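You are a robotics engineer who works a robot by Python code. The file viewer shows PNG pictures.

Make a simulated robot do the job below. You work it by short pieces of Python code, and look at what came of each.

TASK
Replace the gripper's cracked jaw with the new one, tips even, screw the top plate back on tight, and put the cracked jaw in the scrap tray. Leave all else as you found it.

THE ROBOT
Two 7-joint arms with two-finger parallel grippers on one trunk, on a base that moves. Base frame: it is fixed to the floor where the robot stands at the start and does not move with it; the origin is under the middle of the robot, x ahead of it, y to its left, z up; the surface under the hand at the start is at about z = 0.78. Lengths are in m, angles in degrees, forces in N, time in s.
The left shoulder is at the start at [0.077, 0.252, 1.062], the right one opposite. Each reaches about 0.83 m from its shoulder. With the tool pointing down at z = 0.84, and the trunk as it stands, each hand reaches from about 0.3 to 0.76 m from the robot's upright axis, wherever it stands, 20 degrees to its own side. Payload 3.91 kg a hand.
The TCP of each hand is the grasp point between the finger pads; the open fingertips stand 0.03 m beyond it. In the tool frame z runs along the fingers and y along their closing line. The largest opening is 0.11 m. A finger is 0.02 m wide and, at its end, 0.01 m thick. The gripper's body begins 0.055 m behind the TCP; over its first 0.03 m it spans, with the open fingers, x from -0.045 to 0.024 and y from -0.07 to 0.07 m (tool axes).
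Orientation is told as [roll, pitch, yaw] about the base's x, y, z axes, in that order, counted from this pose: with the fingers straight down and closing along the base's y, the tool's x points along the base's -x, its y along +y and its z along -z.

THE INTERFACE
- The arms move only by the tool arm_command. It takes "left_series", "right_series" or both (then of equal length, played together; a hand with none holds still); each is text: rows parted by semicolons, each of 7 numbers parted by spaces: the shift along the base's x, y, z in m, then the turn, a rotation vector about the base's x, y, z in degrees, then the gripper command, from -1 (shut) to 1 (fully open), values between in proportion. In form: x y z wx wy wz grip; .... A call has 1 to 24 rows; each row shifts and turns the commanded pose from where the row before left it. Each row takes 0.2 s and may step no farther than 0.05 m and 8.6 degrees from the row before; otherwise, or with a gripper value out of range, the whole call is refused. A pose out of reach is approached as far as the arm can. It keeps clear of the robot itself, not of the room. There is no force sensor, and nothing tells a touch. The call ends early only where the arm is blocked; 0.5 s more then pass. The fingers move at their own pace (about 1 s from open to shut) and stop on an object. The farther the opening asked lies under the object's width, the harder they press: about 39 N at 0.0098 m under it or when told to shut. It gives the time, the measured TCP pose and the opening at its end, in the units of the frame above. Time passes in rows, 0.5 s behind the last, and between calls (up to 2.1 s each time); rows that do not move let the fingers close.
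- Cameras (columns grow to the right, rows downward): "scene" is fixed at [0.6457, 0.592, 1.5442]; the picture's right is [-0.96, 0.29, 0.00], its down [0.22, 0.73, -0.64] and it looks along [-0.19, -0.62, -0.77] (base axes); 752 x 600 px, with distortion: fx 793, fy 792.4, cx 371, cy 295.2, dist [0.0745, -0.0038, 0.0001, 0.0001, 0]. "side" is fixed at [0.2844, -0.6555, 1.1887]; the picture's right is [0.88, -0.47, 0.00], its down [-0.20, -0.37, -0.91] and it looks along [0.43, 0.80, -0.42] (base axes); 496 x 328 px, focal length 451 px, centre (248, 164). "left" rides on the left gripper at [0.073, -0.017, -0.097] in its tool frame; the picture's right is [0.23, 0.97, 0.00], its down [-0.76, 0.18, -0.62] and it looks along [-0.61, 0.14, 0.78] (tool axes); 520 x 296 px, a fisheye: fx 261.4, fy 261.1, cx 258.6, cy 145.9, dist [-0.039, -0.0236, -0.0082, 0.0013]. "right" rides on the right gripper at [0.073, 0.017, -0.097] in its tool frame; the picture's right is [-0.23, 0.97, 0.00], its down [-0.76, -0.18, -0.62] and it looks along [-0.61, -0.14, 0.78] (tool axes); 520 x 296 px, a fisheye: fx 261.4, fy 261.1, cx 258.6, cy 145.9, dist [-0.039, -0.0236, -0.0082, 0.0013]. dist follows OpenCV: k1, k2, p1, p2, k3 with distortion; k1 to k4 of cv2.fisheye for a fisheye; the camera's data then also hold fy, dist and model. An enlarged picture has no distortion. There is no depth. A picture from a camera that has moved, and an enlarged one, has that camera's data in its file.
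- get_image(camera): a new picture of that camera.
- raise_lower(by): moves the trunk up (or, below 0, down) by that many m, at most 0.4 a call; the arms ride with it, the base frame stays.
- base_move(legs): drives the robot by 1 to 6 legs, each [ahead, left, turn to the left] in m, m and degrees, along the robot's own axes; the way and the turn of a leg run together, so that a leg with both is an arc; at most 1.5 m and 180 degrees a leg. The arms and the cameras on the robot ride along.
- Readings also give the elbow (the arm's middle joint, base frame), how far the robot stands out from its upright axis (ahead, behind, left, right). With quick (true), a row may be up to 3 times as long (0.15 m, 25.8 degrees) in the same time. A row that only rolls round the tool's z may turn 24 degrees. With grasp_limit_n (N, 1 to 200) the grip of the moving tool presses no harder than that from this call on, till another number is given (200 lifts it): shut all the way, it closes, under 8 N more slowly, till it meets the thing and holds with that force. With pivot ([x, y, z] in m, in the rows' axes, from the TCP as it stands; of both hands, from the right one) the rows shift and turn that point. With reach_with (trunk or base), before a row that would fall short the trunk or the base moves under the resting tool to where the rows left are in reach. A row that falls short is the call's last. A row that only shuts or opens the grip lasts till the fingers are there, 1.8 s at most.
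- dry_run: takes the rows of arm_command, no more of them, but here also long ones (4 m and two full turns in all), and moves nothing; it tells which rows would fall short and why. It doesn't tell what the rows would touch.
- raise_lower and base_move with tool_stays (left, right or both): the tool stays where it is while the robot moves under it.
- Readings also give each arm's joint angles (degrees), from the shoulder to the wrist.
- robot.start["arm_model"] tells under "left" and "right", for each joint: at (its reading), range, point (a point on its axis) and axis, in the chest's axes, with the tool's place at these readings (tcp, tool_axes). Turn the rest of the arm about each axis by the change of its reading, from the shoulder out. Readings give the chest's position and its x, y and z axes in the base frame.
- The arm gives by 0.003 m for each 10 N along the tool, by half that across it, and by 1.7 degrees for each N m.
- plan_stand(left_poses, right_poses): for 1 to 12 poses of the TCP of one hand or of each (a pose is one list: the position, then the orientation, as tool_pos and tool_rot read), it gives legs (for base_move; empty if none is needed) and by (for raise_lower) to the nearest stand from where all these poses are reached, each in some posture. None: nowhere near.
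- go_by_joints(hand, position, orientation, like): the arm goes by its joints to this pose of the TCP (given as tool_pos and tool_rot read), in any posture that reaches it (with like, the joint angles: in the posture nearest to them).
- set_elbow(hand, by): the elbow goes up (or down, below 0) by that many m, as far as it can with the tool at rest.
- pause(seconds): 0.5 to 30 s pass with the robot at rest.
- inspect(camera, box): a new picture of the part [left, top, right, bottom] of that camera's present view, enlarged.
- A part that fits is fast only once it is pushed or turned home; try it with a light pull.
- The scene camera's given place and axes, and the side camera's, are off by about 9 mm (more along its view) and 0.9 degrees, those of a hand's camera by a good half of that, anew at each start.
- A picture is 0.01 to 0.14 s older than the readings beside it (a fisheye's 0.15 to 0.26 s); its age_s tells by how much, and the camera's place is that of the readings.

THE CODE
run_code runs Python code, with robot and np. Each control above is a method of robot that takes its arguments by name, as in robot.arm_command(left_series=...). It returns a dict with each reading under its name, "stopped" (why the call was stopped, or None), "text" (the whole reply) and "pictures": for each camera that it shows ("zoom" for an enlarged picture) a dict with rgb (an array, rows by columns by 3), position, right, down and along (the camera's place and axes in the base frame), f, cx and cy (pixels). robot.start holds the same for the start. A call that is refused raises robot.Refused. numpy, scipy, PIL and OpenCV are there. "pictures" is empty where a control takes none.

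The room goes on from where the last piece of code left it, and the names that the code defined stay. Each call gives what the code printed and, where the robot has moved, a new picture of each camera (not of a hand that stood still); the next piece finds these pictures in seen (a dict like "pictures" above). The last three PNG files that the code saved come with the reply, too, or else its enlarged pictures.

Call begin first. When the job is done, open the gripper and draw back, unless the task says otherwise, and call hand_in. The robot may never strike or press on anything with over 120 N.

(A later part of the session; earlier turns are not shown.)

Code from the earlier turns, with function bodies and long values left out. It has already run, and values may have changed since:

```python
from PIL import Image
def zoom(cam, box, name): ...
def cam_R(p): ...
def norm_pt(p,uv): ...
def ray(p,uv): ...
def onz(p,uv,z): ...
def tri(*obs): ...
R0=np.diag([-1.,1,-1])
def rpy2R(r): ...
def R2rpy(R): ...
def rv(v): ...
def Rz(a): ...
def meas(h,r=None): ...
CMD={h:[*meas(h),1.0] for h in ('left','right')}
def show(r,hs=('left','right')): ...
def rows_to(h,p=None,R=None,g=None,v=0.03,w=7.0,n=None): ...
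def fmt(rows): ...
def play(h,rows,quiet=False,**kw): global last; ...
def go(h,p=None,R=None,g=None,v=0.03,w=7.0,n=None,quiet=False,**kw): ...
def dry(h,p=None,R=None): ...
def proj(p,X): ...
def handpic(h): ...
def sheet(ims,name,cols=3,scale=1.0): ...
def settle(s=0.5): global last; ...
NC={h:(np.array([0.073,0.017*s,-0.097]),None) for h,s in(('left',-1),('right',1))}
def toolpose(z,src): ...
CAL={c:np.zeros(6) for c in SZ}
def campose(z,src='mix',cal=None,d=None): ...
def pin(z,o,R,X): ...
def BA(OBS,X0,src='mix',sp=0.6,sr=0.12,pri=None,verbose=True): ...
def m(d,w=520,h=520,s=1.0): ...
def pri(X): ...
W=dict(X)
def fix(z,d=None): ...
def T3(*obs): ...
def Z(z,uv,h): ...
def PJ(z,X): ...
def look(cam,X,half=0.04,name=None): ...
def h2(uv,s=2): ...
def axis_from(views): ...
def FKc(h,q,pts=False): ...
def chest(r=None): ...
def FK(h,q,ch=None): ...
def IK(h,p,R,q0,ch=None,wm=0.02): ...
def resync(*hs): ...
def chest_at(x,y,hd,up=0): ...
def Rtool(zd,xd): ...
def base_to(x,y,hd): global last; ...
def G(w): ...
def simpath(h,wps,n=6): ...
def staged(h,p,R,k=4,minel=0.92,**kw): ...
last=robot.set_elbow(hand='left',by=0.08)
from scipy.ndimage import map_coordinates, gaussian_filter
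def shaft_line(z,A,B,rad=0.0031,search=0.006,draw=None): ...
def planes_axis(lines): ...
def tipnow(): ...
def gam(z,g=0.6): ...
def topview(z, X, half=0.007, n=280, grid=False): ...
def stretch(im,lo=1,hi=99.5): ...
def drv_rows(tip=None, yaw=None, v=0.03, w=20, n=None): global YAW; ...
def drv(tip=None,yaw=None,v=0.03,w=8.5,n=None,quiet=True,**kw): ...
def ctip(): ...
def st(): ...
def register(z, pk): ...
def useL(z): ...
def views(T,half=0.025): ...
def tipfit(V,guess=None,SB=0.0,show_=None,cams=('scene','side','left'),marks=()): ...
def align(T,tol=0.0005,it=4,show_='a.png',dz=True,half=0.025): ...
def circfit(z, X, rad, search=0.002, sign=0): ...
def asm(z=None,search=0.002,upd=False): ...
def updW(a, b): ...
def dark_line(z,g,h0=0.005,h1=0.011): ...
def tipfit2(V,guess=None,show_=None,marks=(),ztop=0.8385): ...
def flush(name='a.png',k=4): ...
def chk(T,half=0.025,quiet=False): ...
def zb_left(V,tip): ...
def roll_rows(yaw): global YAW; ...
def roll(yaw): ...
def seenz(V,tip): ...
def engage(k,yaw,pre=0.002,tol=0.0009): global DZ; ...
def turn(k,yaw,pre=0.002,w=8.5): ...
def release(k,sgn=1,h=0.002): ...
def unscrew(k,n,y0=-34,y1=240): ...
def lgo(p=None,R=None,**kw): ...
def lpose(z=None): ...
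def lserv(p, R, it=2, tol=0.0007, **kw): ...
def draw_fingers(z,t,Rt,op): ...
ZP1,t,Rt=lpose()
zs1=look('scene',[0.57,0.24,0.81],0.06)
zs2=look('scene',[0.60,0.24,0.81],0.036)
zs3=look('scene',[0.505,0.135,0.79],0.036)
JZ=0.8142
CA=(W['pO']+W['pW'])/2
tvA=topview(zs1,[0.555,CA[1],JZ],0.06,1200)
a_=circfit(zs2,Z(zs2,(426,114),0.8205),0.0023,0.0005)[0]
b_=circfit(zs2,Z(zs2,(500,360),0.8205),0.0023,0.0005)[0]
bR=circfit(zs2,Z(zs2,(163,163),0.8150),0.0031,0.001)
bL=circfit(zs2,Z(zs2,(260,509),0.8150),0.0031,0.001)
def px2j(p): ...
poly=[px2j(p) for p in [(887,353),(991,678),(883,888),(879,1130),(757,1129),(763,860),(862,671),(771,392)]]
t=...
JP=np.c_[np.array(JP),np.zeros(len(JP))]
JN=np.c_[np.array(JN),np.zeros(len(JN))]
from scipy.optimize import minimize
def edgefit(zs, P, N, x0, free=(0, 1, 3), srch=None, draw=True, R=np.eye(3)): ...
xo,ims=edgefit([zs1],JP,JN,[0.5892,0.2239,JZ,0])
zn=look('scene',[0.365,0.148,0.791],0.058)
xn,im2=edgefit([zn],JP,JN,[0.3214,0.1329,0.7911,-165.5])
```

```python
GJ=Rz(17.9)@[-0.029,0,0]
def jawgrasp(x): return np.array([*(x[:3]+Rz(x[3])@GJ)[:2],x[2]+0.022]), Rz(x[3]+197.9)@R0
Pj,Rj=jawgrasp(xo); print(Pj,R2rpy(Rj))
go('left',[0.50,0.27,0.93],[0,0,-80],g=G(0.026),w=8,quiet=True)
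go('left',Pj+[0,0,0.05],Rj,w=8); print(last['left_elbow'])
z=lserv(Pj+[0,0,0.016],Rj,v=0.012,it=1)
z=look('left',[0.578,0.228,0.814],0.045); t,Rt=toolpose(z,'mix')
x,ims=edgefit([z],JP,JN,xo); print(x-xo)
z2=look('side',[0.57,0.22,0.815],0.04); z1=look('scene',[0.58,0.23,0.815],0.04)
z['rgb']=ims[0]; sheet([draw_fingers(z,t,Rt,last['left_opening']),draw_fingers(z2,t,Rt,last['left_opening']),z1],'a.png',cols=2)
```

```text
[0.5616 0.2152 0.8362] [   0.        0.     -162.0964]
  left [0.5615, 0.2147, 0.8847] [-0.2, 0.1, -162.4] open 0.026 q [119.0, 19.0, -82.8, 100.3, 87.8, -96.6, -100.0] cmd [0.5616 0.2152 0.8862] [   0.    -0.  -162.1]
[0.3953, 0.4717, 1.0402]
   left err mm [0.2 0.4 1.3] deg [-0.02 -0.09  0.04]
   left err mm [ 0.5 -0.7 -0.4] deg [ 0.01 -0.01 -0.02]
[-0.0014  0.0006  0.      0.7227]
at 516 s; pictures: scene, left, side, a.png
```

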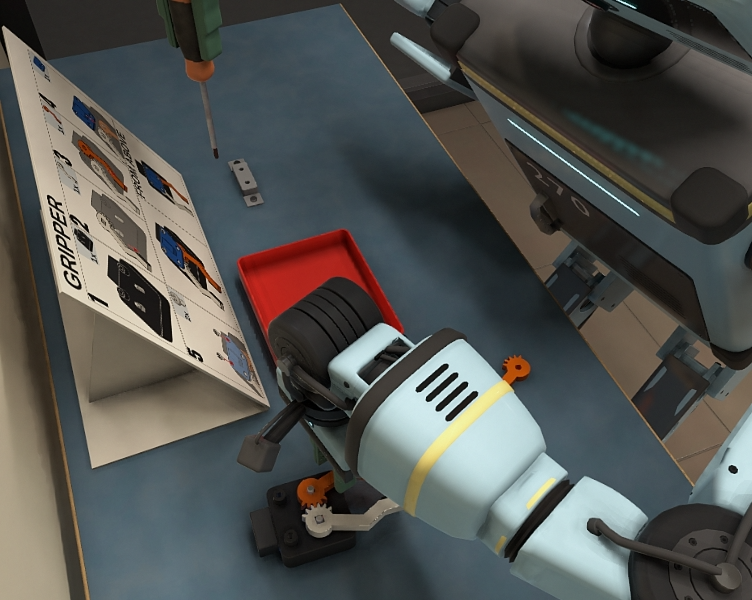

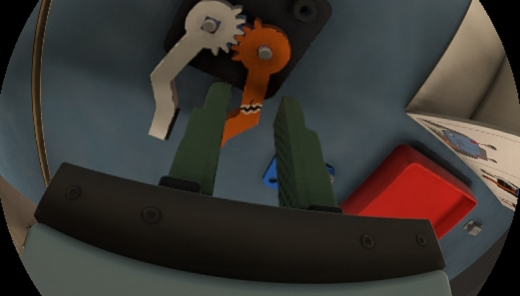

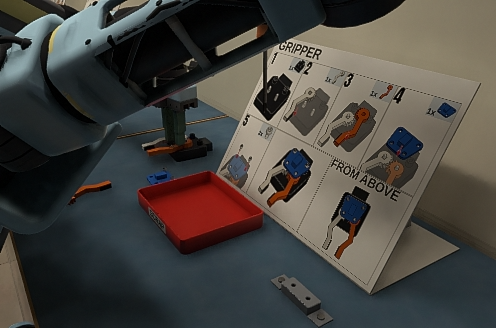

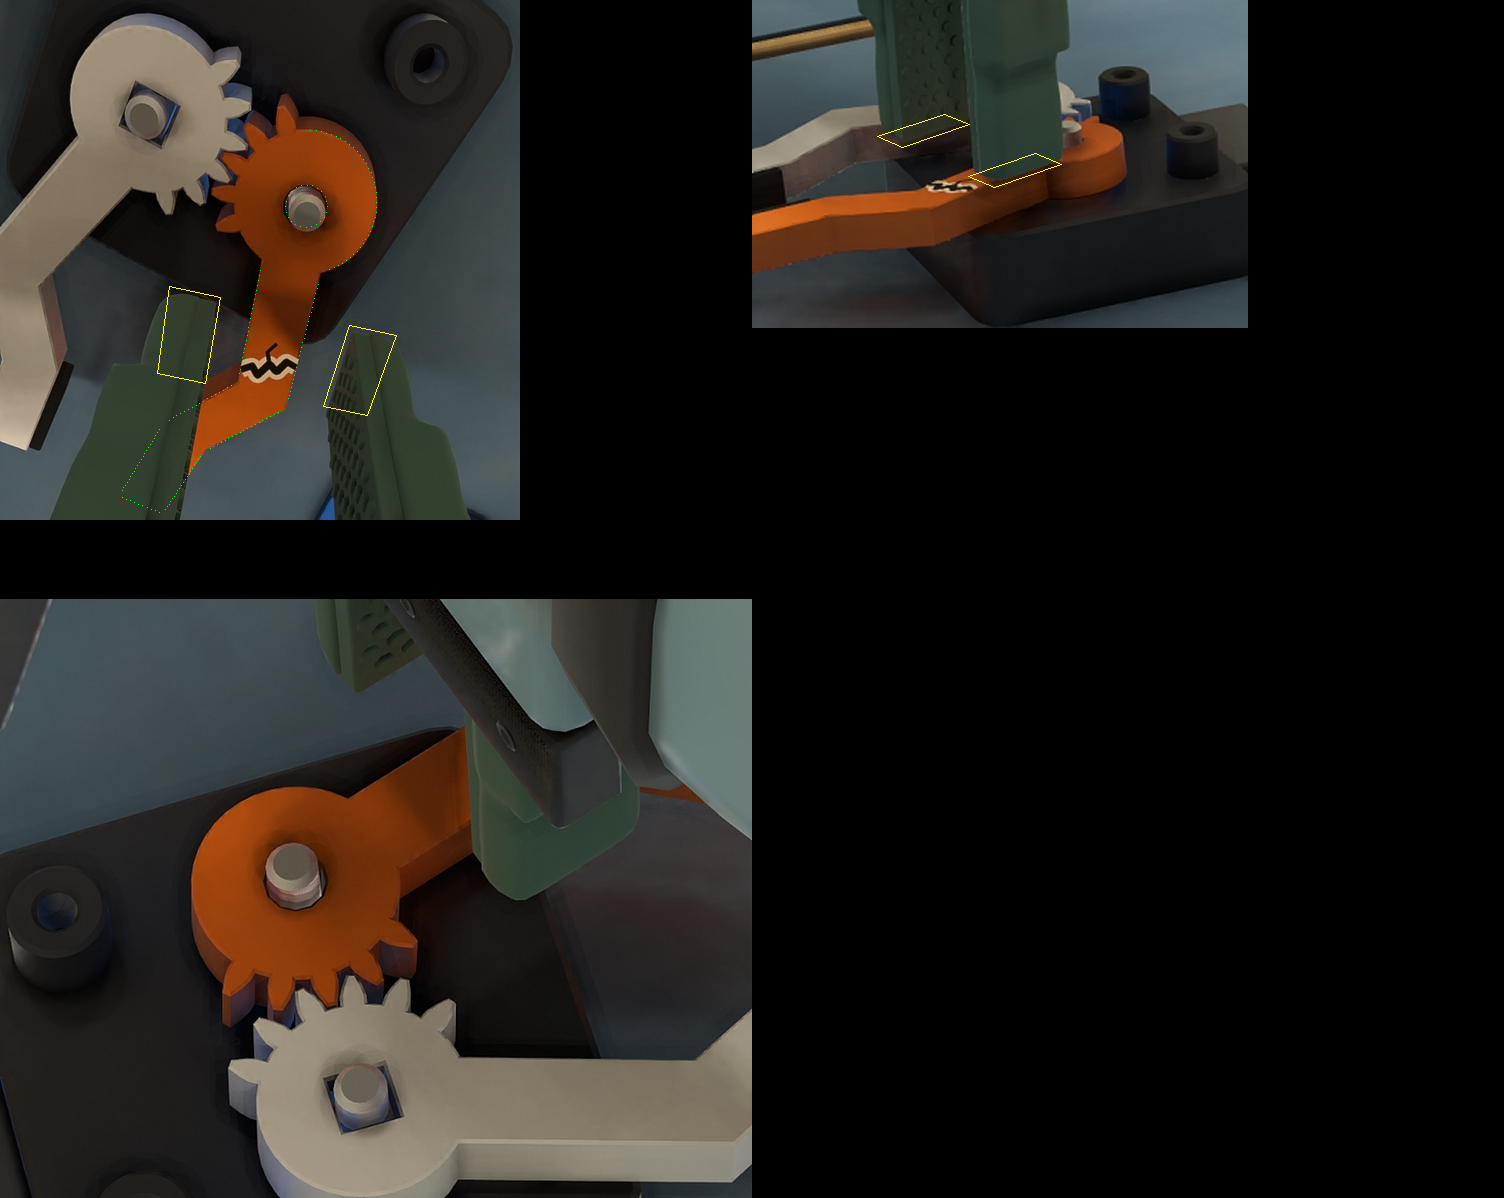

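```python
lgo(Pj+[-0.0003,0.0002,0],Rj,v=0.004); z,t,Rt=lpose(); print(t-Pj)
go('left',g=-1,grasp_limit_n=10,quiet=True); settle(1.0); go('left',g=-1,grasp_limit_n=35,n=3,quiet=True); settle(); show(last,('left',))
def jview(): 
    t,Rt=meas('left'); return look('left',t+Rt@[0.026,-0.012,0.025],0.036)
ZJ0=jview(); t,Rt=toolpose(ZJ0,'mix'); JL0=dict(t=t,R=Rt); print(t,R2rpy(Rt)); s0=look('scene',[0.585,0.235,0.815],0.036)
ims=[ZJ0,s0['rgb'][40:560,116:636]]
for dz_ in(0.006,0.008):
    lgo(CMD['left'][0]+[0,0,dz_],v=0.002); za=jview(); print(toolpose(za,'mix')[0]); ims+=[za,look('scene',[0.585,0.235,0.815],0.036)['rgb'][40:560,116:636]]
sheet(ims[::2]+ims[1::2],'a.png',cols=3)
```

```text
[-0.0005  0.001   0.0006]
  left [0.561, 0.2157, 0.8361] [0.0, -0.1, -162.0] open 0.0106 q [114.5, 19.3, -85.6, 100.2, 82.7, -93.0, -100.3] cmd [0.5613 0.2154 0.8362] [   0.     0.  -162.1]
[0.5612 0.2163 0.8368] [  -0.0847   -0.0599 -162.0858]
[0.5618 0.2147 0.842 ]
[0.5615 0.2146 0.85  ]
at 525 s; pictures: scene, left, side, a.png
```

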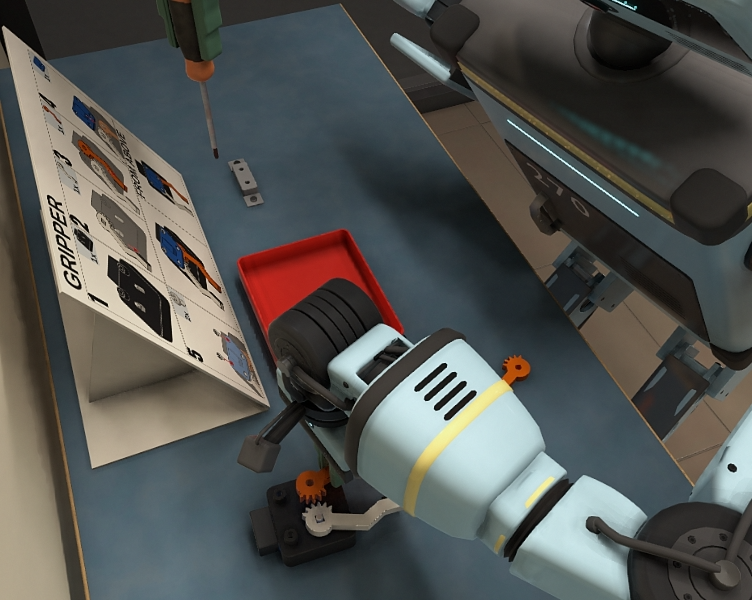

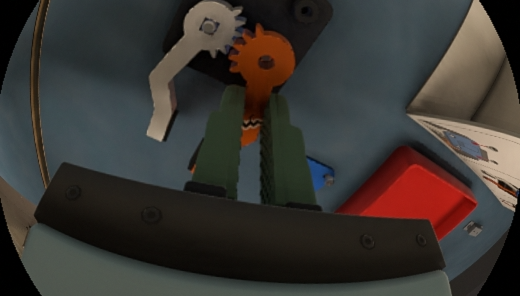

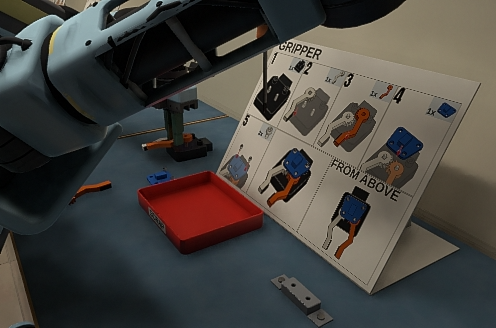

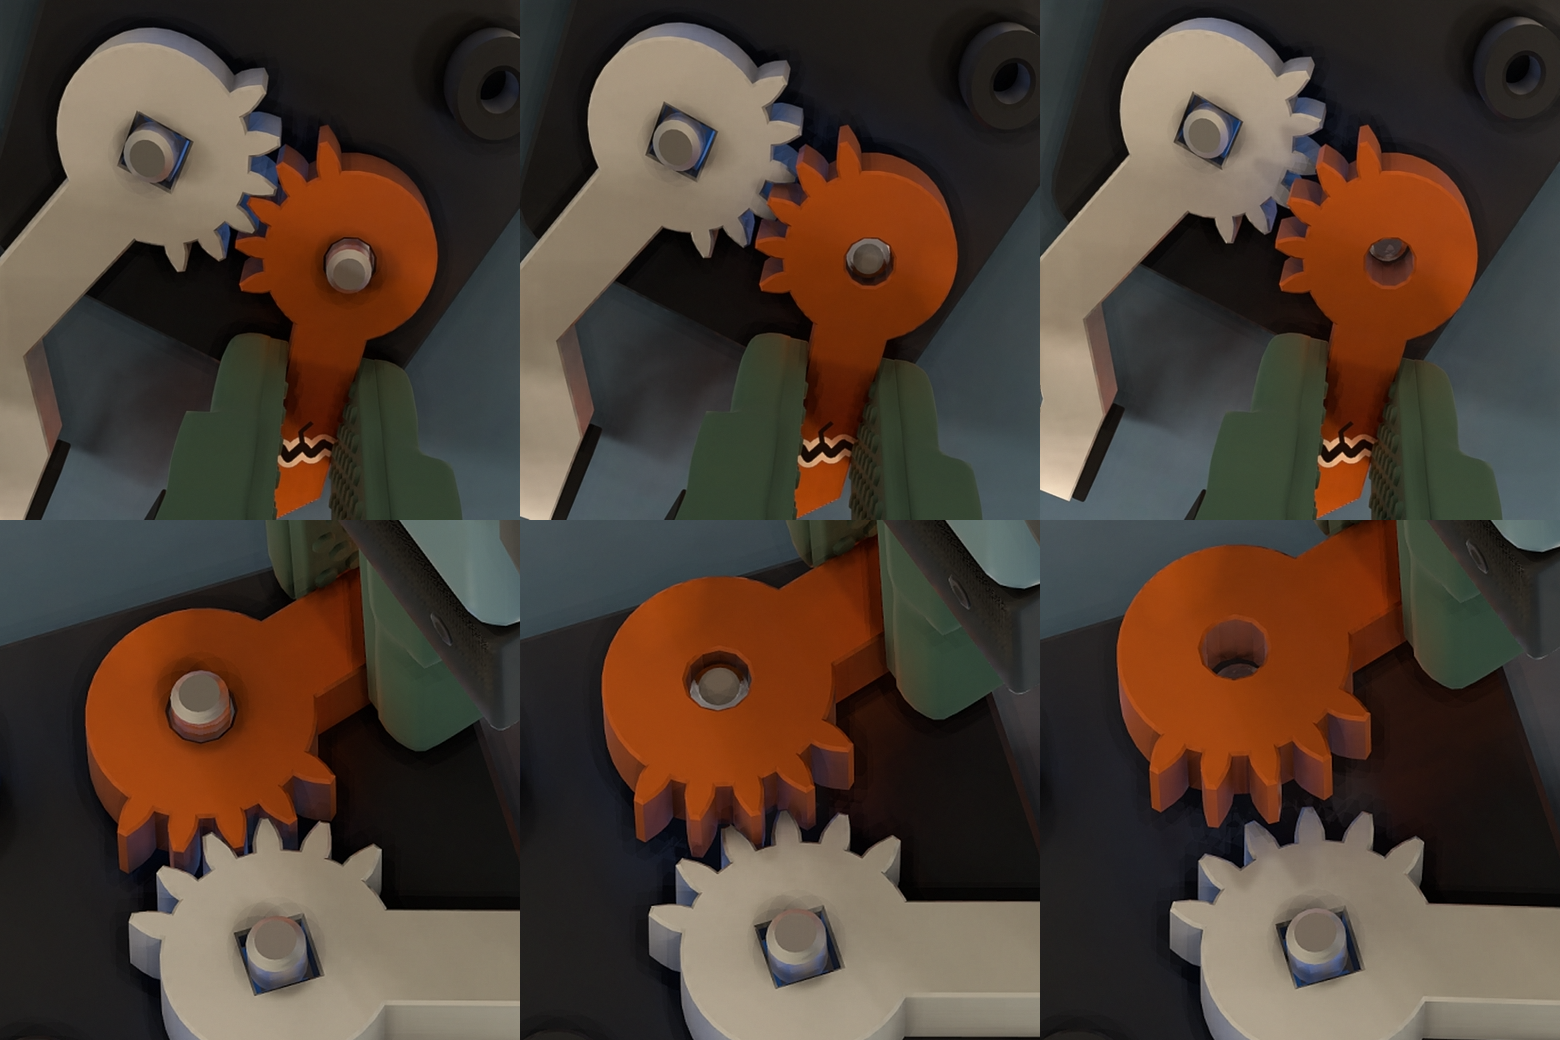

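```python
lgo(CMD['left'][0]+[0,0,0.008],v=0.002); lgo(CMD['left'][0]+[0,0,0.02],v=0.007)
dry('left',[0.525,0.0,0.82],Rj)
lgo([0.525,0.0,0.878],v=0.025); print(last['left_elbow'],last['left_joint angles'])
lgo([0.525,0.0,0.824],v=0.01)
def touchdown(z0,zmin,step=0.0015):
    p=CMD['left'][0].copy(); d0=None; zt=z0
    while zt>=zmin:
        lgo([p[0],p[1],zt],n=1); za,t,Rt=lpose(); d=t[2]-zt; print('   ',round(zt,4),t,round(d*1e3,1))
        if d0 is None: d0=d
        if d-d0>0.0016: return t[2]
        zt-=step
zt=touchdown(0.8225,0.812); print(zt)
z2=look('side',[0.52,0.0,0.80],0.07); z=look('left',[0.53,0.0,0.79],0.07); sheet([z,z2],'a.png')
```

```text
every row is in reach
[0.4438, 0.2957, 1.0378] [118.3, -12.8, -84.6, 86.8, 85.6, -96.1, -81.6]
    0.8225 [ 0.5251 -0.0011  0.8235] 1.0
    0.821 [ 0.5256 -0.0013  0.8211] 0.1
    0.8195 [ 0.5248 -0.0006  0.8202] 0.7
    0.818 [ 0.5245 -0.0002  0.8175] -0.5
    0.8165 [ 0.5246 -0.0003  0.8174] 0.9
    0.815 [ 0.5241 -0.0005  0.8175] 2.5
    0.8135 [ 0.5252 -0.001   0.8161] 2.6
    0.812 [ 0.5254 -0.0009  0.8159] 3.9
0.8158895749051672
at 540 s; pictures: scene, left, side, a.png
```

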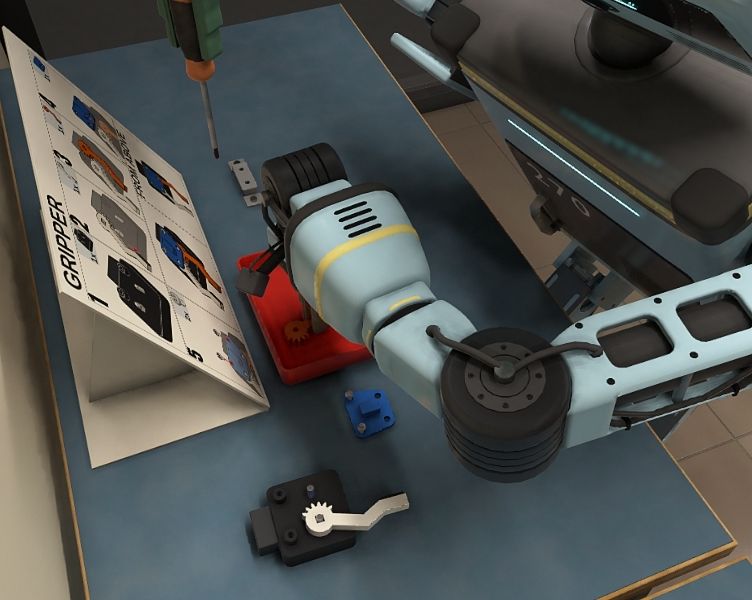

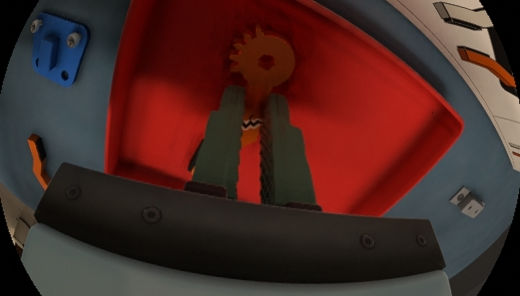

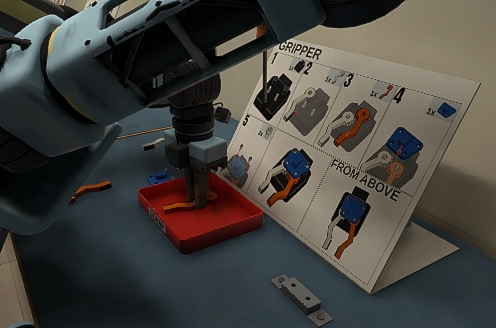

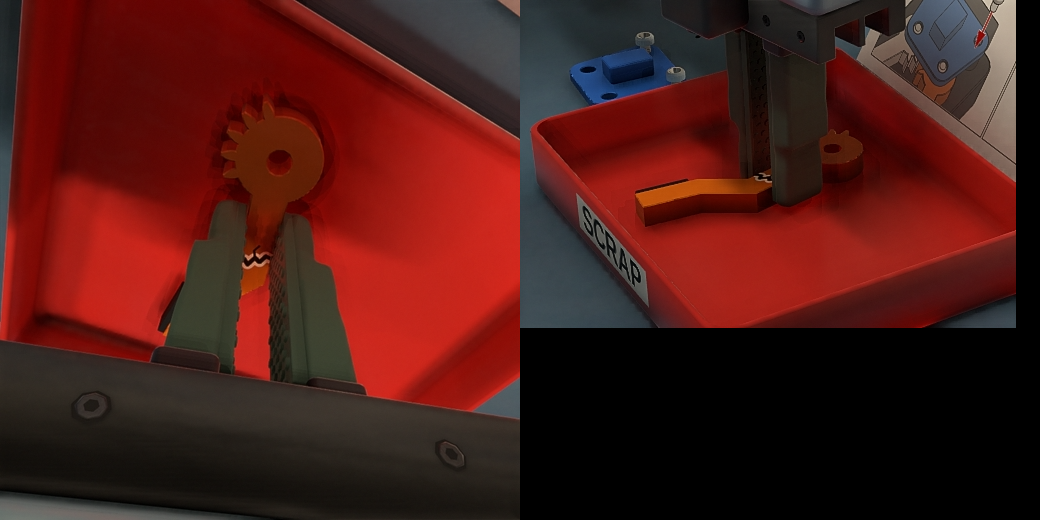

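```python
lgo([0.525,0.0,0.817],n=2); go('left',g=G(0.026),quiet=True); settle(); lgo([0.525,0.0,0.88],v=0.012)
Pn,Rn=jawgrasp(xn); print(Pn,R2rpy(Rn))
go('left',[0.46,0.10,0.89],[0,0,-70],w=8,quiet=True)
dry('left',Pn+[0,0,0.05],Rn); dry('left',Pn,Rn); print(IK('left',Pn,Rn,last['left_joint angles']))
go('left',[0.41,0.14,0.88],Rn,w=8); print(last['left_elbow'])
```

```text
[0.3463 0.1488 0.8131] [ 0.      0.     32.8112]
every row is in reach
every row is in reach
(array([ 121.,   14., -101.,  139.,   80.,  -84.,  140.]), 0.0, array([0.4063, 0.4491, 1.0414]))
  left [0.4106, 0.1394, 0.8808] [0.1, -0.1, 32.7] open 0.0259 q [119.0, 14.1, -84.8, 127.9, 90.0, -95.7, 127.8] cmd [0.41 0.14 0.88] [ 0.   0.  32.8]
[0.4112, 0.4469, 1.0396]
at 551 s; pictures: scene, left, side
```

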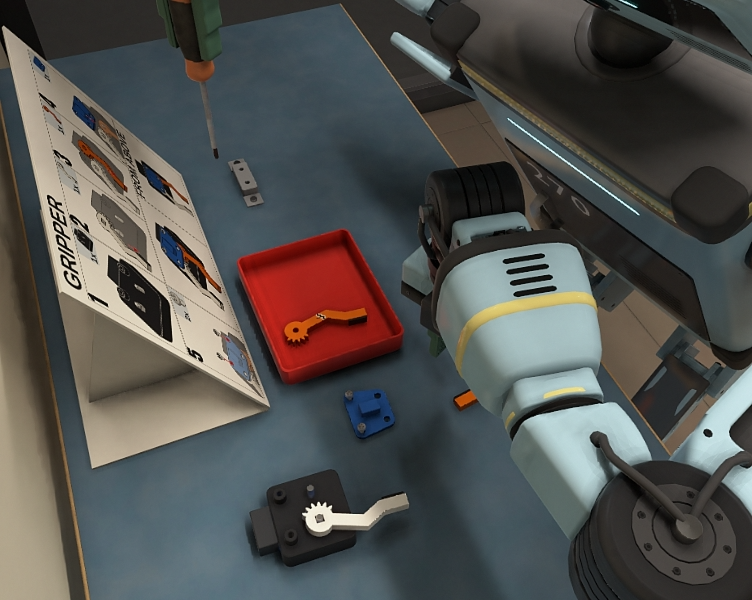

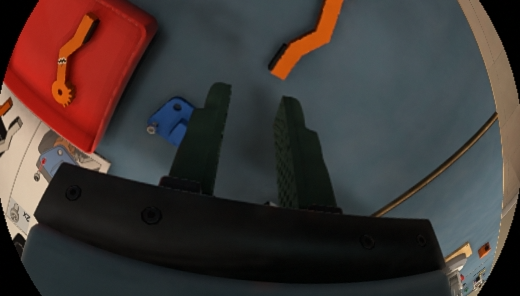

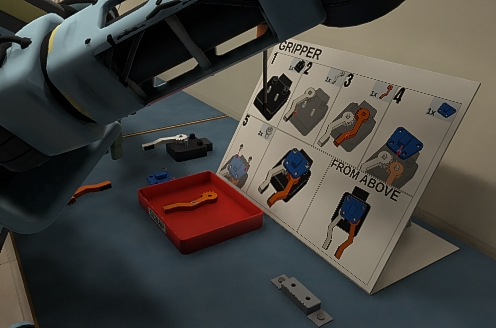

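```python
go('left',Pn+[0,0,0.04],Rn,v=0.015); print(last['left_elbow'])
z=lserv(Pn+[0,0,0.014],Rn,v=0.01,it=1)
t,Rt=meas('left'); z=look('left',t+Rt@[0.01,0,0.036],0.05); t,Rt=toolpose(z,'mix')
x,ims=edgefit([z],JP,JN,xn); print(x-xn, jawgrasp(x)[0]-t)
z['rgb']=ims[0]; sheet([draw_fingers(z,t,Rt,last['left_opening'])],'a.png')
```

```text
left [0.3493, 0.1485, 0.8532] [-0.1, -0.2, 32.5] open 0.0259 q [115.8, 15.2, -88.6, 139.9, 85.5, -94.9, 138.4] cmd [0.3463 0.1488 0.8531] [ 0.   0.  32.8]
[0.4045, 0.449, 1.0198]
   left err mm [-1.2 -0.3  1.3] deg [-0.15  0.03  0.14]
   left err mm [0.  0.4 0.6] deg [-0.16 -0.03  0.27]
[-0.0012 -0.0002  0.     -0.238 ] [-0.0012  0.0001 -0.0134]
at 555 s; pictures: scene, left, side, a.png
```

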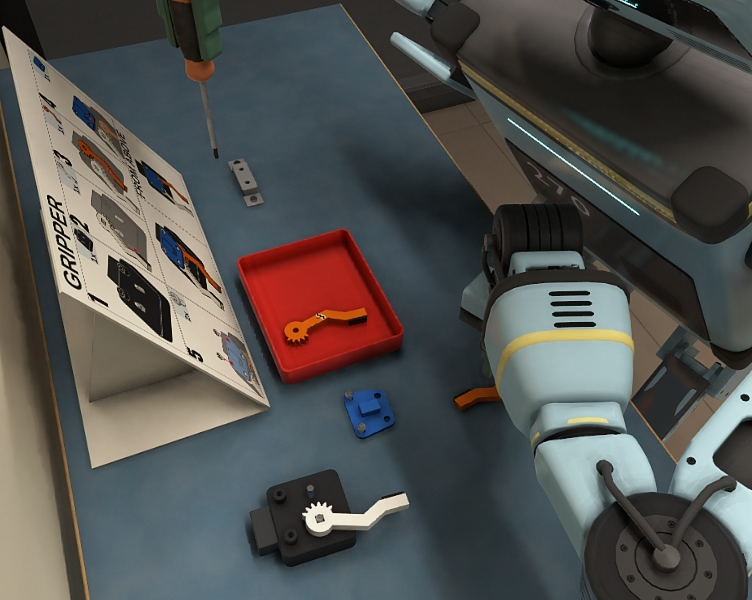

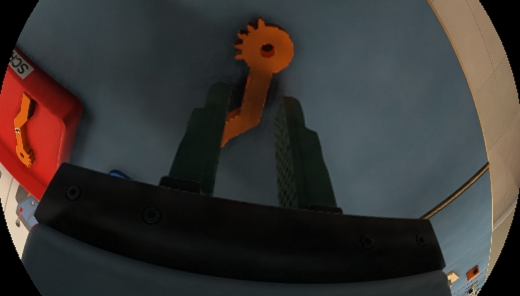

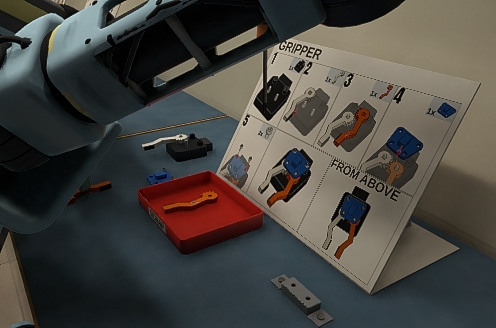

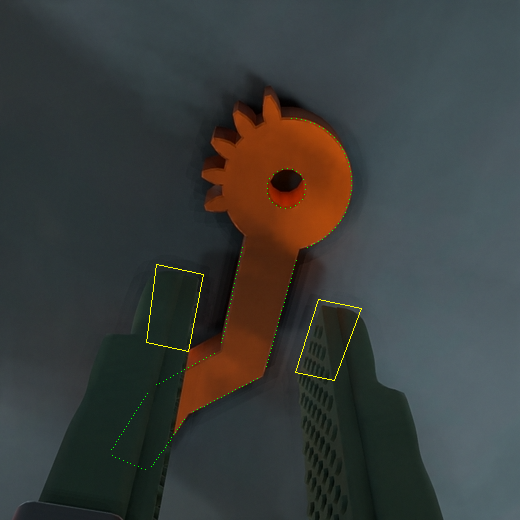

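```python
lgo(Pn+[-0.0008,0,0.001],Rn,v=0.004); z,t,Rt=lpose(); print(t-Pn)
go('left',g=-1,grasp_limit_n=10,quiet=True); settle(1.0); go('left',g=-1,grasp_limit_n=35,n=3,quiet=True); settle(); show(last,('left',))
ZJ1=jview(); t1,Rt1=toolpose(ZJ1,'mix'); print(t1)
lgo(CMD['left'][0]+[0,0,0.012],v=0.003); ZJ2=jview()
def toolcam(z):
    q=dict(z); Rc=rv(CAL['left'][3:])@NC['left'][1]
    q.update(position=NC['left'][0]+CAL['left'][:3]*1e-3,right=Rc[:,0],down=Rc[:,1],along=Rc[:,2],fixed=True); return q
keep=JP[:,0]>-0.02
def jaw_in_tool(z,z0=0.0225,free=(0,1,3)):
    x,ims=edgefit([toolcam(z)],JP[keep],JN[keep],[0.029,0,z0,-17.9],free=free,R=np.diag([1.,-1,-1])); return x,ims[0]
res=[jaw_in_tool(z) for z in(ZJ0,ZJ1,ZJ2)]
for r,z in zip(res,(ZJ0,ZJ1,ZJ2)): print(r[0], jaw_in_tool(z,free=(0,1,2,3))[0])
sheet([r[1] for r in res],'a.png')
```

```text
[ 0.0001 -0.0004  0.0016]
  left [0.347, 0.1484, 0.8147] [-0.1, 0.2, 33.0] open 0.0107 q [111.5, 15.9, -94.2, 139.3, 77.6, -93.1, 137.8] cmd [0.3455 0.1488 0.8141] [ 0.   0.  32.8]
[0.3467 0.1489 0.8143]
[  0.028    0.0005   0.0225 -19.6211] [  0.0281   0.0004   0.0221 -19.5257]
[  0.0296  -0.0001   0.0225 -18.8437] [  0.0291   0.0003   0.0244 -19.763 ]
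[  0.0296  -0.0001   0.0225 -18.8204] [  0.0291   0.0003   0.0245 -19.7322]
at 561 s; pictures: scene, left, side, a.png
```

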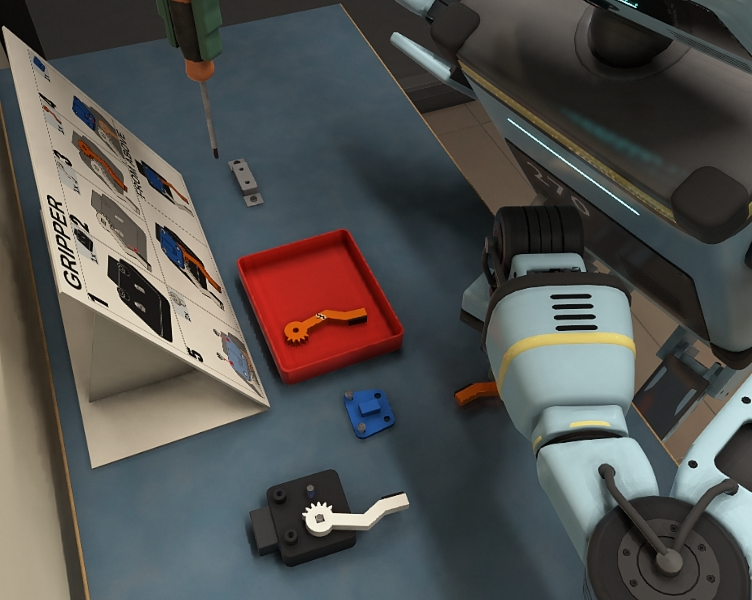

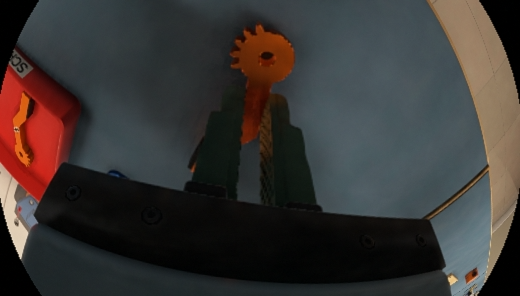

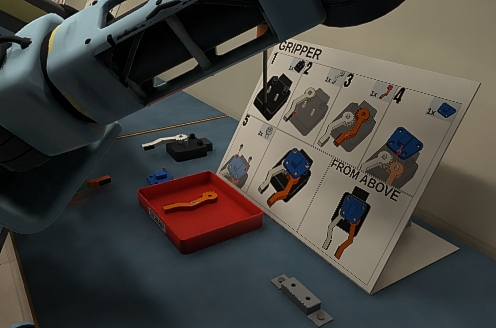

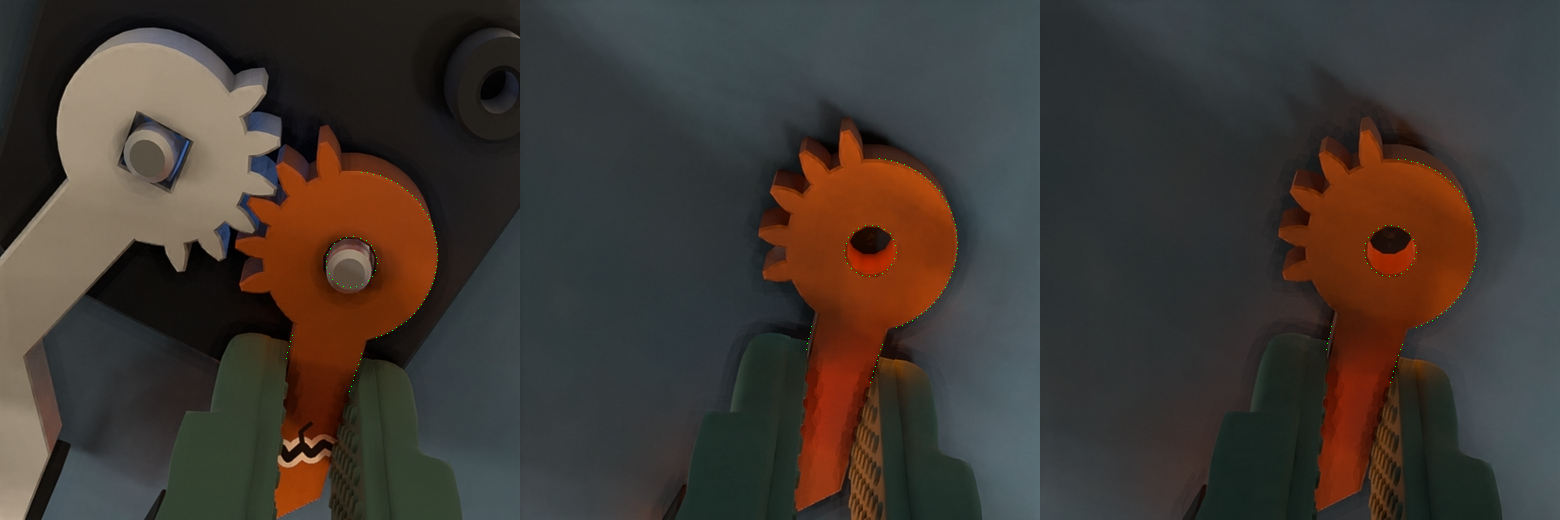

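```python
JT=np.array([0.0292,0.0002,0.0240])
lgo(CMD['left'][0]+[0.02,0,0.05],v=0.012)
zs1=look('scene',[0.56,0.245,0.81],0.062); zs2=look('scene',[0.60,0.24,0.81],0.036)
def pins_bare(z,search=0.002):
    out=[]
    for k in('pO','pW'):
        c,s=circfit(z,W[k],0.0023,search); out.append(c); print('  ',k,c,((c-W[k])*1e3)[:2].round(2),round(s))
    print('   yaw',np.degrees(np.arctan2(-(out[1]-out[0])[0],(out[1]-out[0])[1])).round(2),'d',np.linalg.norm(out[1]-out[0])); return out
a_,b_=pins_bare(zs2)
Mi=np.array([1,-1,1.]); nb=len(JP)-24
xw,ims=edgefit([zs1],(JP*Mi)[:nb],(JN*Mi)[:nb],[b_[0],b_[1]-0.0007,JZ,1.5]); print('white',xw,xw[:2]-b_[:2])
im=zs2['rgb'].copy()
th=np.linspace(0,2*np.pi,40)
for c in(a_,b_):
    for u in PJ(zs2,c+0.0023*np.c_[np.cos(th),np.sin(th),0*th]): im[int(round(u[1])),int(round(u[0]))]=(0,255,0)
sheet([ims[0],im],'a.png')
```

```text
pO [0.59   0.2232 0.8205] [ 0.71 -1.51] 18
   pW [0.5886 0.2559 0.8205] [-0.06 -0.87] 37
   yaw 2.43 d 0.03272611345655684
white [ 0.588   0.2548  0.8142 -1.6693] [-0.0006 -0.0011]
at 563 s; pictures: scene, left, side, a.png
```

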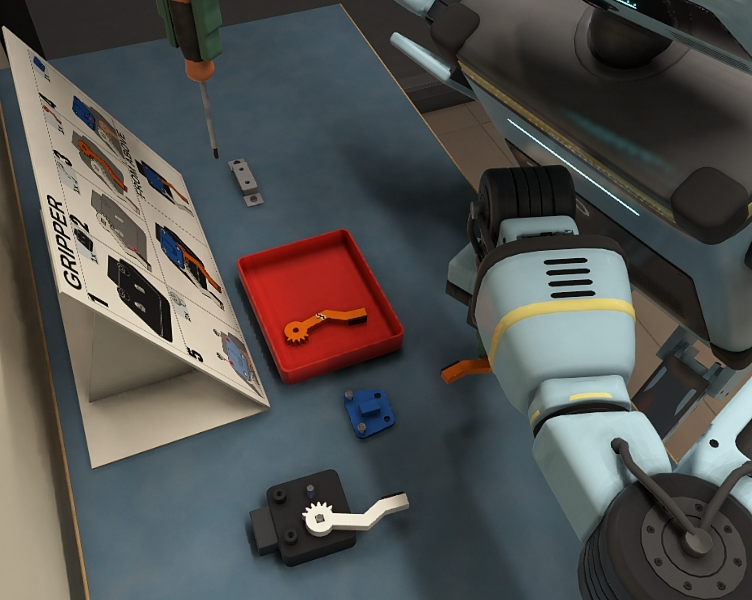

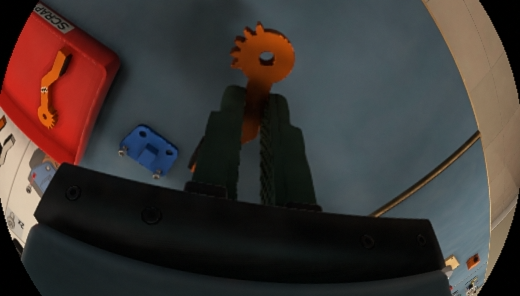

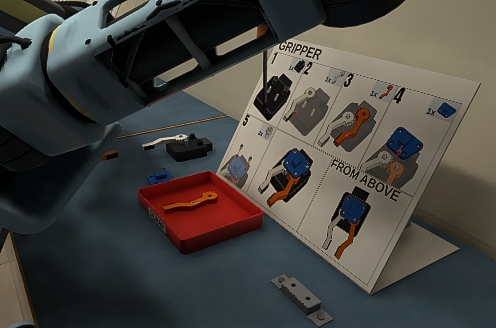

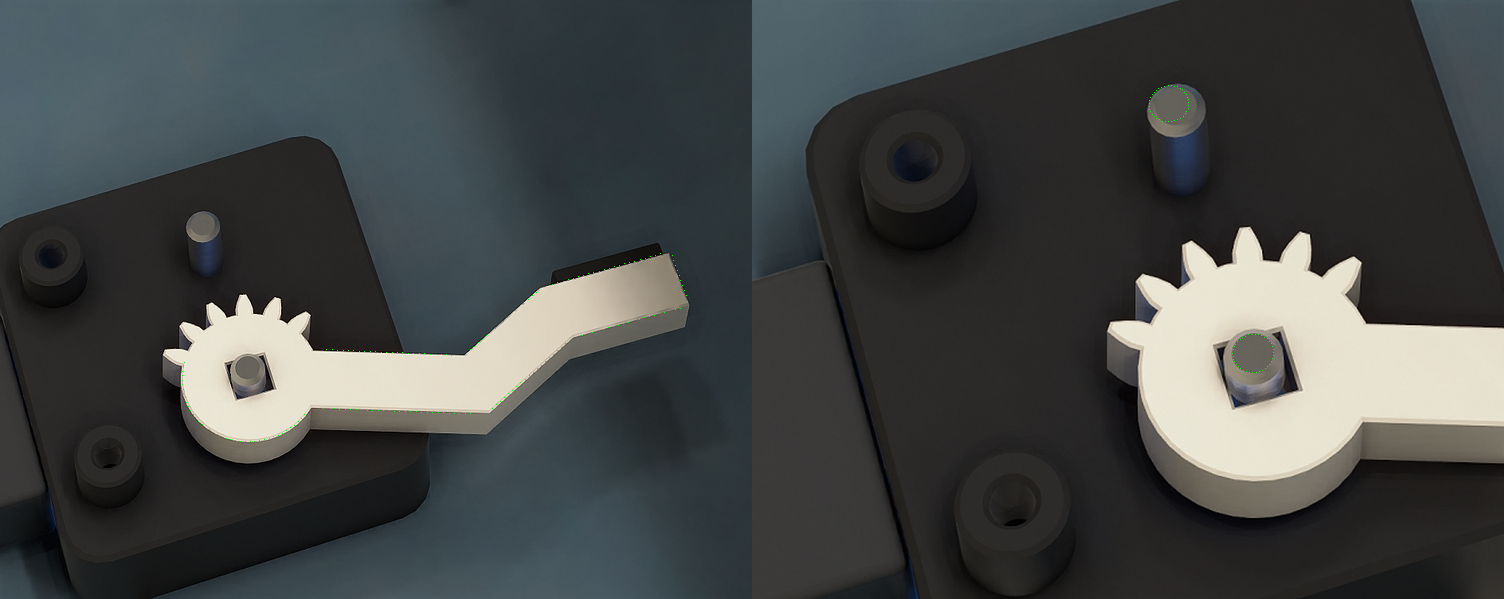

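```python
a_=Z(zs2,(423.5,106),0.8205); print(a_); print(updW(a_,b_))
Rj2=Rz(3.3+197.9)@R0
def tcp_for(hole,Rt): return np.array(hole)-Rt@JT
Hh=np.r_[W['pO'][:2]+[0,-0.0003],0.8345]
go('left',[0.45,0.20,0.885],[0,0,-65],w=7,quiet=True)
go('left',tcp_for(Hh,Rj2)+[-0.02,0,0.025],Rj2,w=7); print(last['left_elbow'])
lgo(tcp_for(Hh,Rj2)+[0,0,0.01],v=0.01)
lgo(tcp_for(Hh,Rj2),v=0.004)
def jaw_state(name='a.png'):
    zl=jview(); t,Rt=toolpose(zl,'mix'); h=t+Rt@JT
    zc=look('scene',[0.585,0.23,0.82],0.038); zd=look('side',[0.565,0.222,0.82],0.042)
    yaw0=R2rpy(Rt)[2]+162.1
    k2=JP[:,0]>-0.018
    xs,i1=edgefit([zc],JP[k2],JN[k2],[*h,yaw0],free=(0,1))
    k3=(JP[:,0]<-0.045)|(JP[:,0]>-0.012); 
    pw,s=circfit(zl,W['pW'],0.0023,0.002); pw2,s2=circfit(zc,W['pW'],0.0023,0.0015)
    print('  hole by readings',h,'yaw',round(yaw0,2),'| scene: hole-pin mm',((xs[:3]-W['pO']-(pw2-W['pW']))*1e3)[:2].round(2),'| hand cam: hole-pin mm',((h-W['pO']-(pw-W['pW']))*1e3)[:2].round(2),'| base moved',((pw2-W['pW'])*1e3)[:2].round(2))
    im=zl['rgb'].copy(); th=np.linspace(0,2*np.pi,40)
    for c in(pw,W['pO']+pw-W['pW']):
        for u in PJ(zl,c+0.0023*np.c_[np.cos(th),np.sin(th),0*th]): im[int(round(u[1])),int(round(u[0]))]=(0,255,0)
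    sheet([im,i1[0][40:560,116:636],zd],name); return h,xs,pw,pw2
h,xs,pw,pw2=jaw_state()
```

```text
[0.5893 0.2238 0.8205]
3.174194952866946
  left [0.5446, 0.2128, 0.8835] [-0.1, 0.1, -158.6] open 0.0107 q [119.0, 20.5, -83.7, 104.6, 88.1, -95.8, -93.4] cmd [0.5418 0.2131 0.8835] [   0.     0.  -158.8]
[0.388, 0.477, 1.0446]
  hole by readings [0.5901 0.2233 0.8344] yaw 3.54 | scene: hole-pin mm [2.3  0.15] | hand cam: hole-pin mm [2.31 0.  ] | base moved [0.2  0.03]
at 573 s; pictures: scene, left, side, a.png
```

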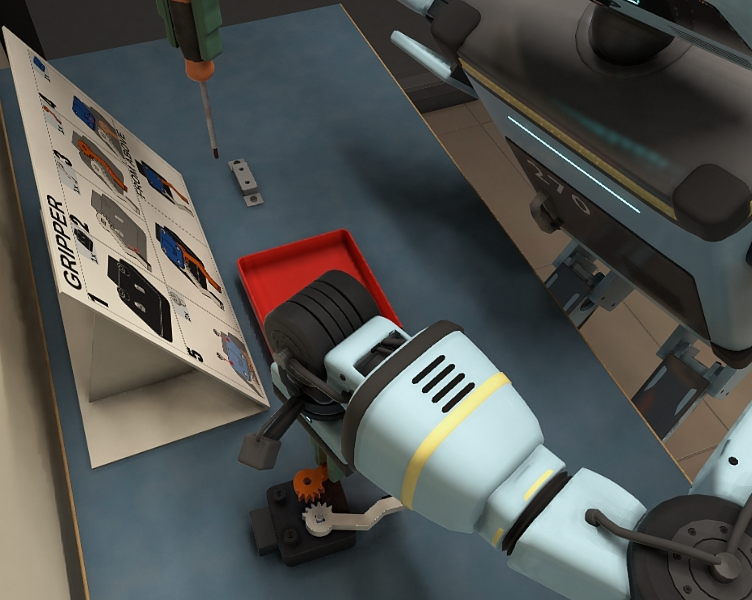

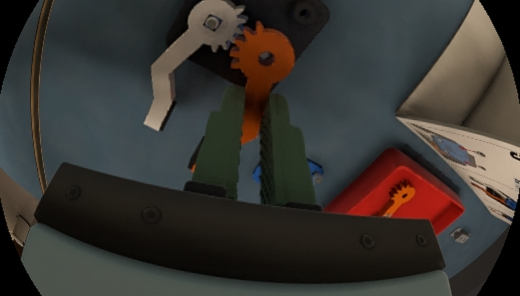

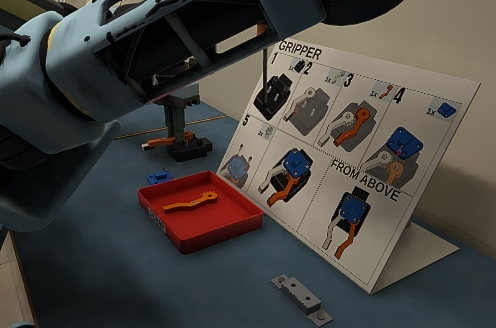

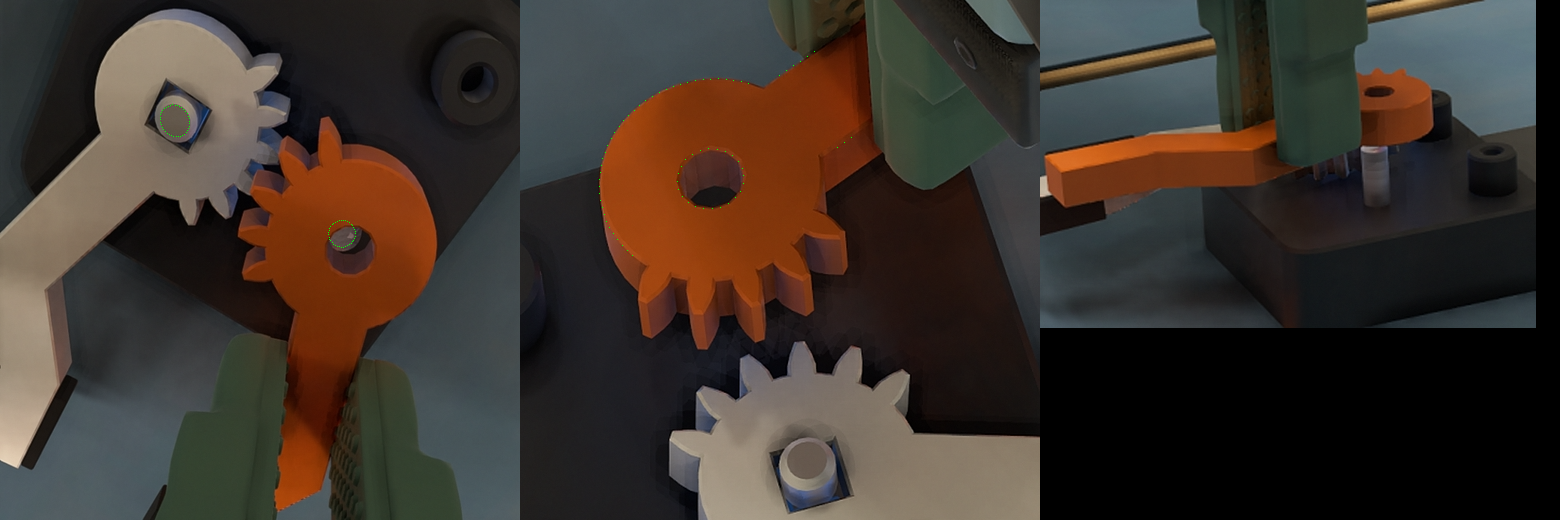

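```python
lgo(CMD['left'][0]+[-0.0023,-0.0001,-0.002],n=2); h,xs,pw,pw2=jaw_state()
for i in range(3):
    e=0.5*((xs[:3]-W['pO']-(pw2-W['pW']))+(h-W['pO']-(pw-W['pW']))); e[2]=0
    if np.linalg.norm(e)<0.0006: break
    lgo(CMD['left'][0]-0.7*e,n=1); h,xs,pw,pw2=jaw_state()
```

```text
hole by readings [0.5886 0.2237 0.8335] yaw 3.55 | scene: hole-pin mm [-0.81  0.29] | hand cam: hole-pin mm [-0.7  -0.25] | base moved [0.22 0.01]
  hole by readings [0.5886 0.2236 0.8336] yaw 3.54 | scene: hole-pin mm [-0.81  0.19] | hand cam: hole-pin mm [-0.67 -0.33] | base moved [0.22 0.01]
  hole by readings [0.5886 0.2232 0.8325] yaw 3.48 | scene: hole-pin mm [ 0.13 -0.72] | hand cam: hole-pin mm [-0.01 -0.64] | base moved [0.22 0.03]
  hole by readings [0.5886 0.2232 0.8325] yaw 3.48 | scene: hole-pin mm [ 0.13 -0.67] | hand cam: hole-pin mm [-0.05 -0.59] | base moved [0.21 0.02]
at 576 s; pictures: scene, side, a.png
```

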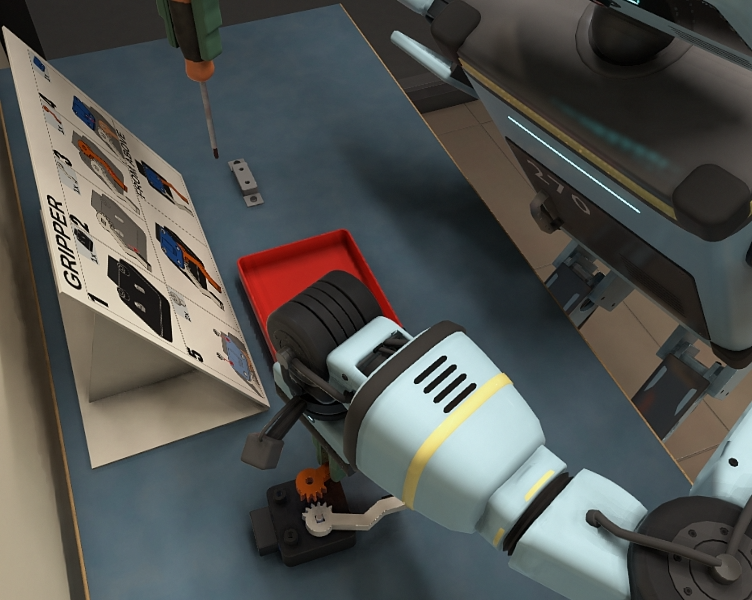

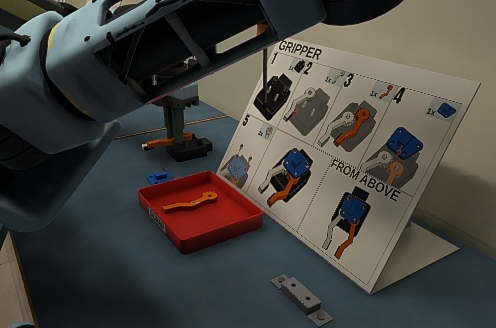

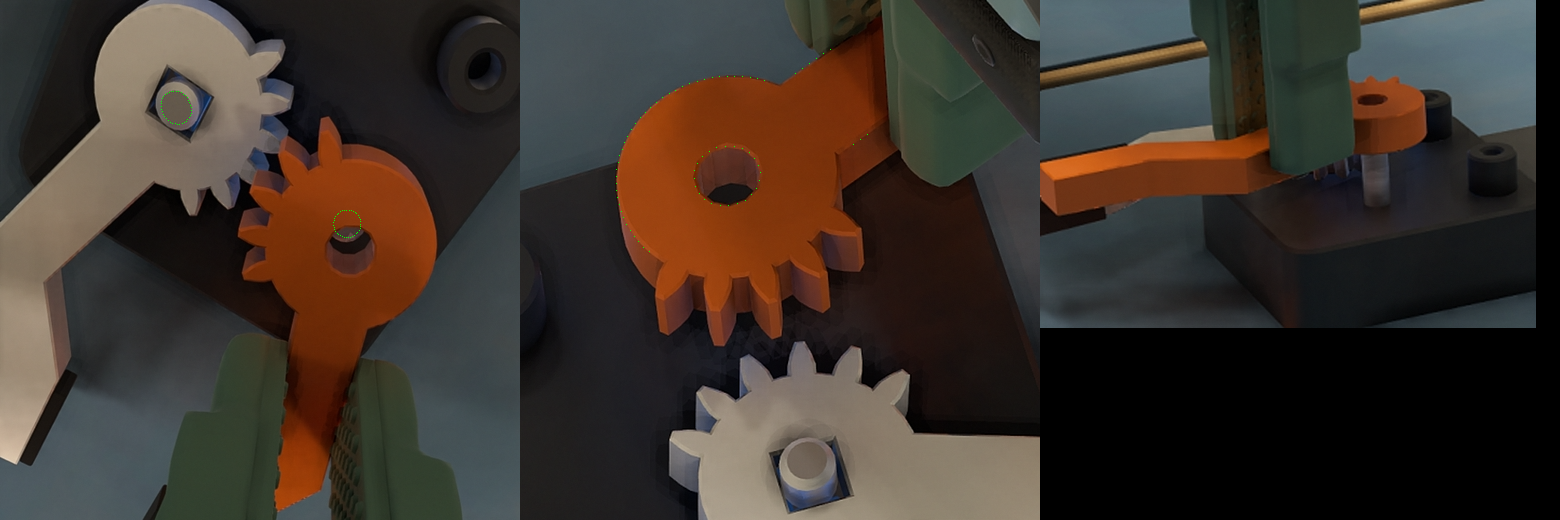

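```python
for dz_ in(0.004,0.0035):
    lgo(CMD['left'][0]+[0,0.0001,-dz_],v=0.0015); print('cmd hole z',(CMD['left'][0]+CMD['left'][1]@JT)[2]); h,xs,pw,pw2=jaw_state()
```

```text
cmd hole z 0.8285000000000001
  hole by readings [0.5887 0.2243 0.829 ] yaw 3.52 | scene: hole-pin mm [0.53 0.49] | hand cam: hole-pin mm [0.53 0.31] | base moved [0.24 0.02]
cmd hole z 0.8250000000000002
  hole by readings [0.5886 0.225  0.825 ] yaw 3.53 | scene: hole-pin mm [0.37 0.48] | hand cam: hole-pin mm [0.36 0.23] | base moved [0.57 0.84]
at 579 s; pictures: scene, left, side, a.png
```

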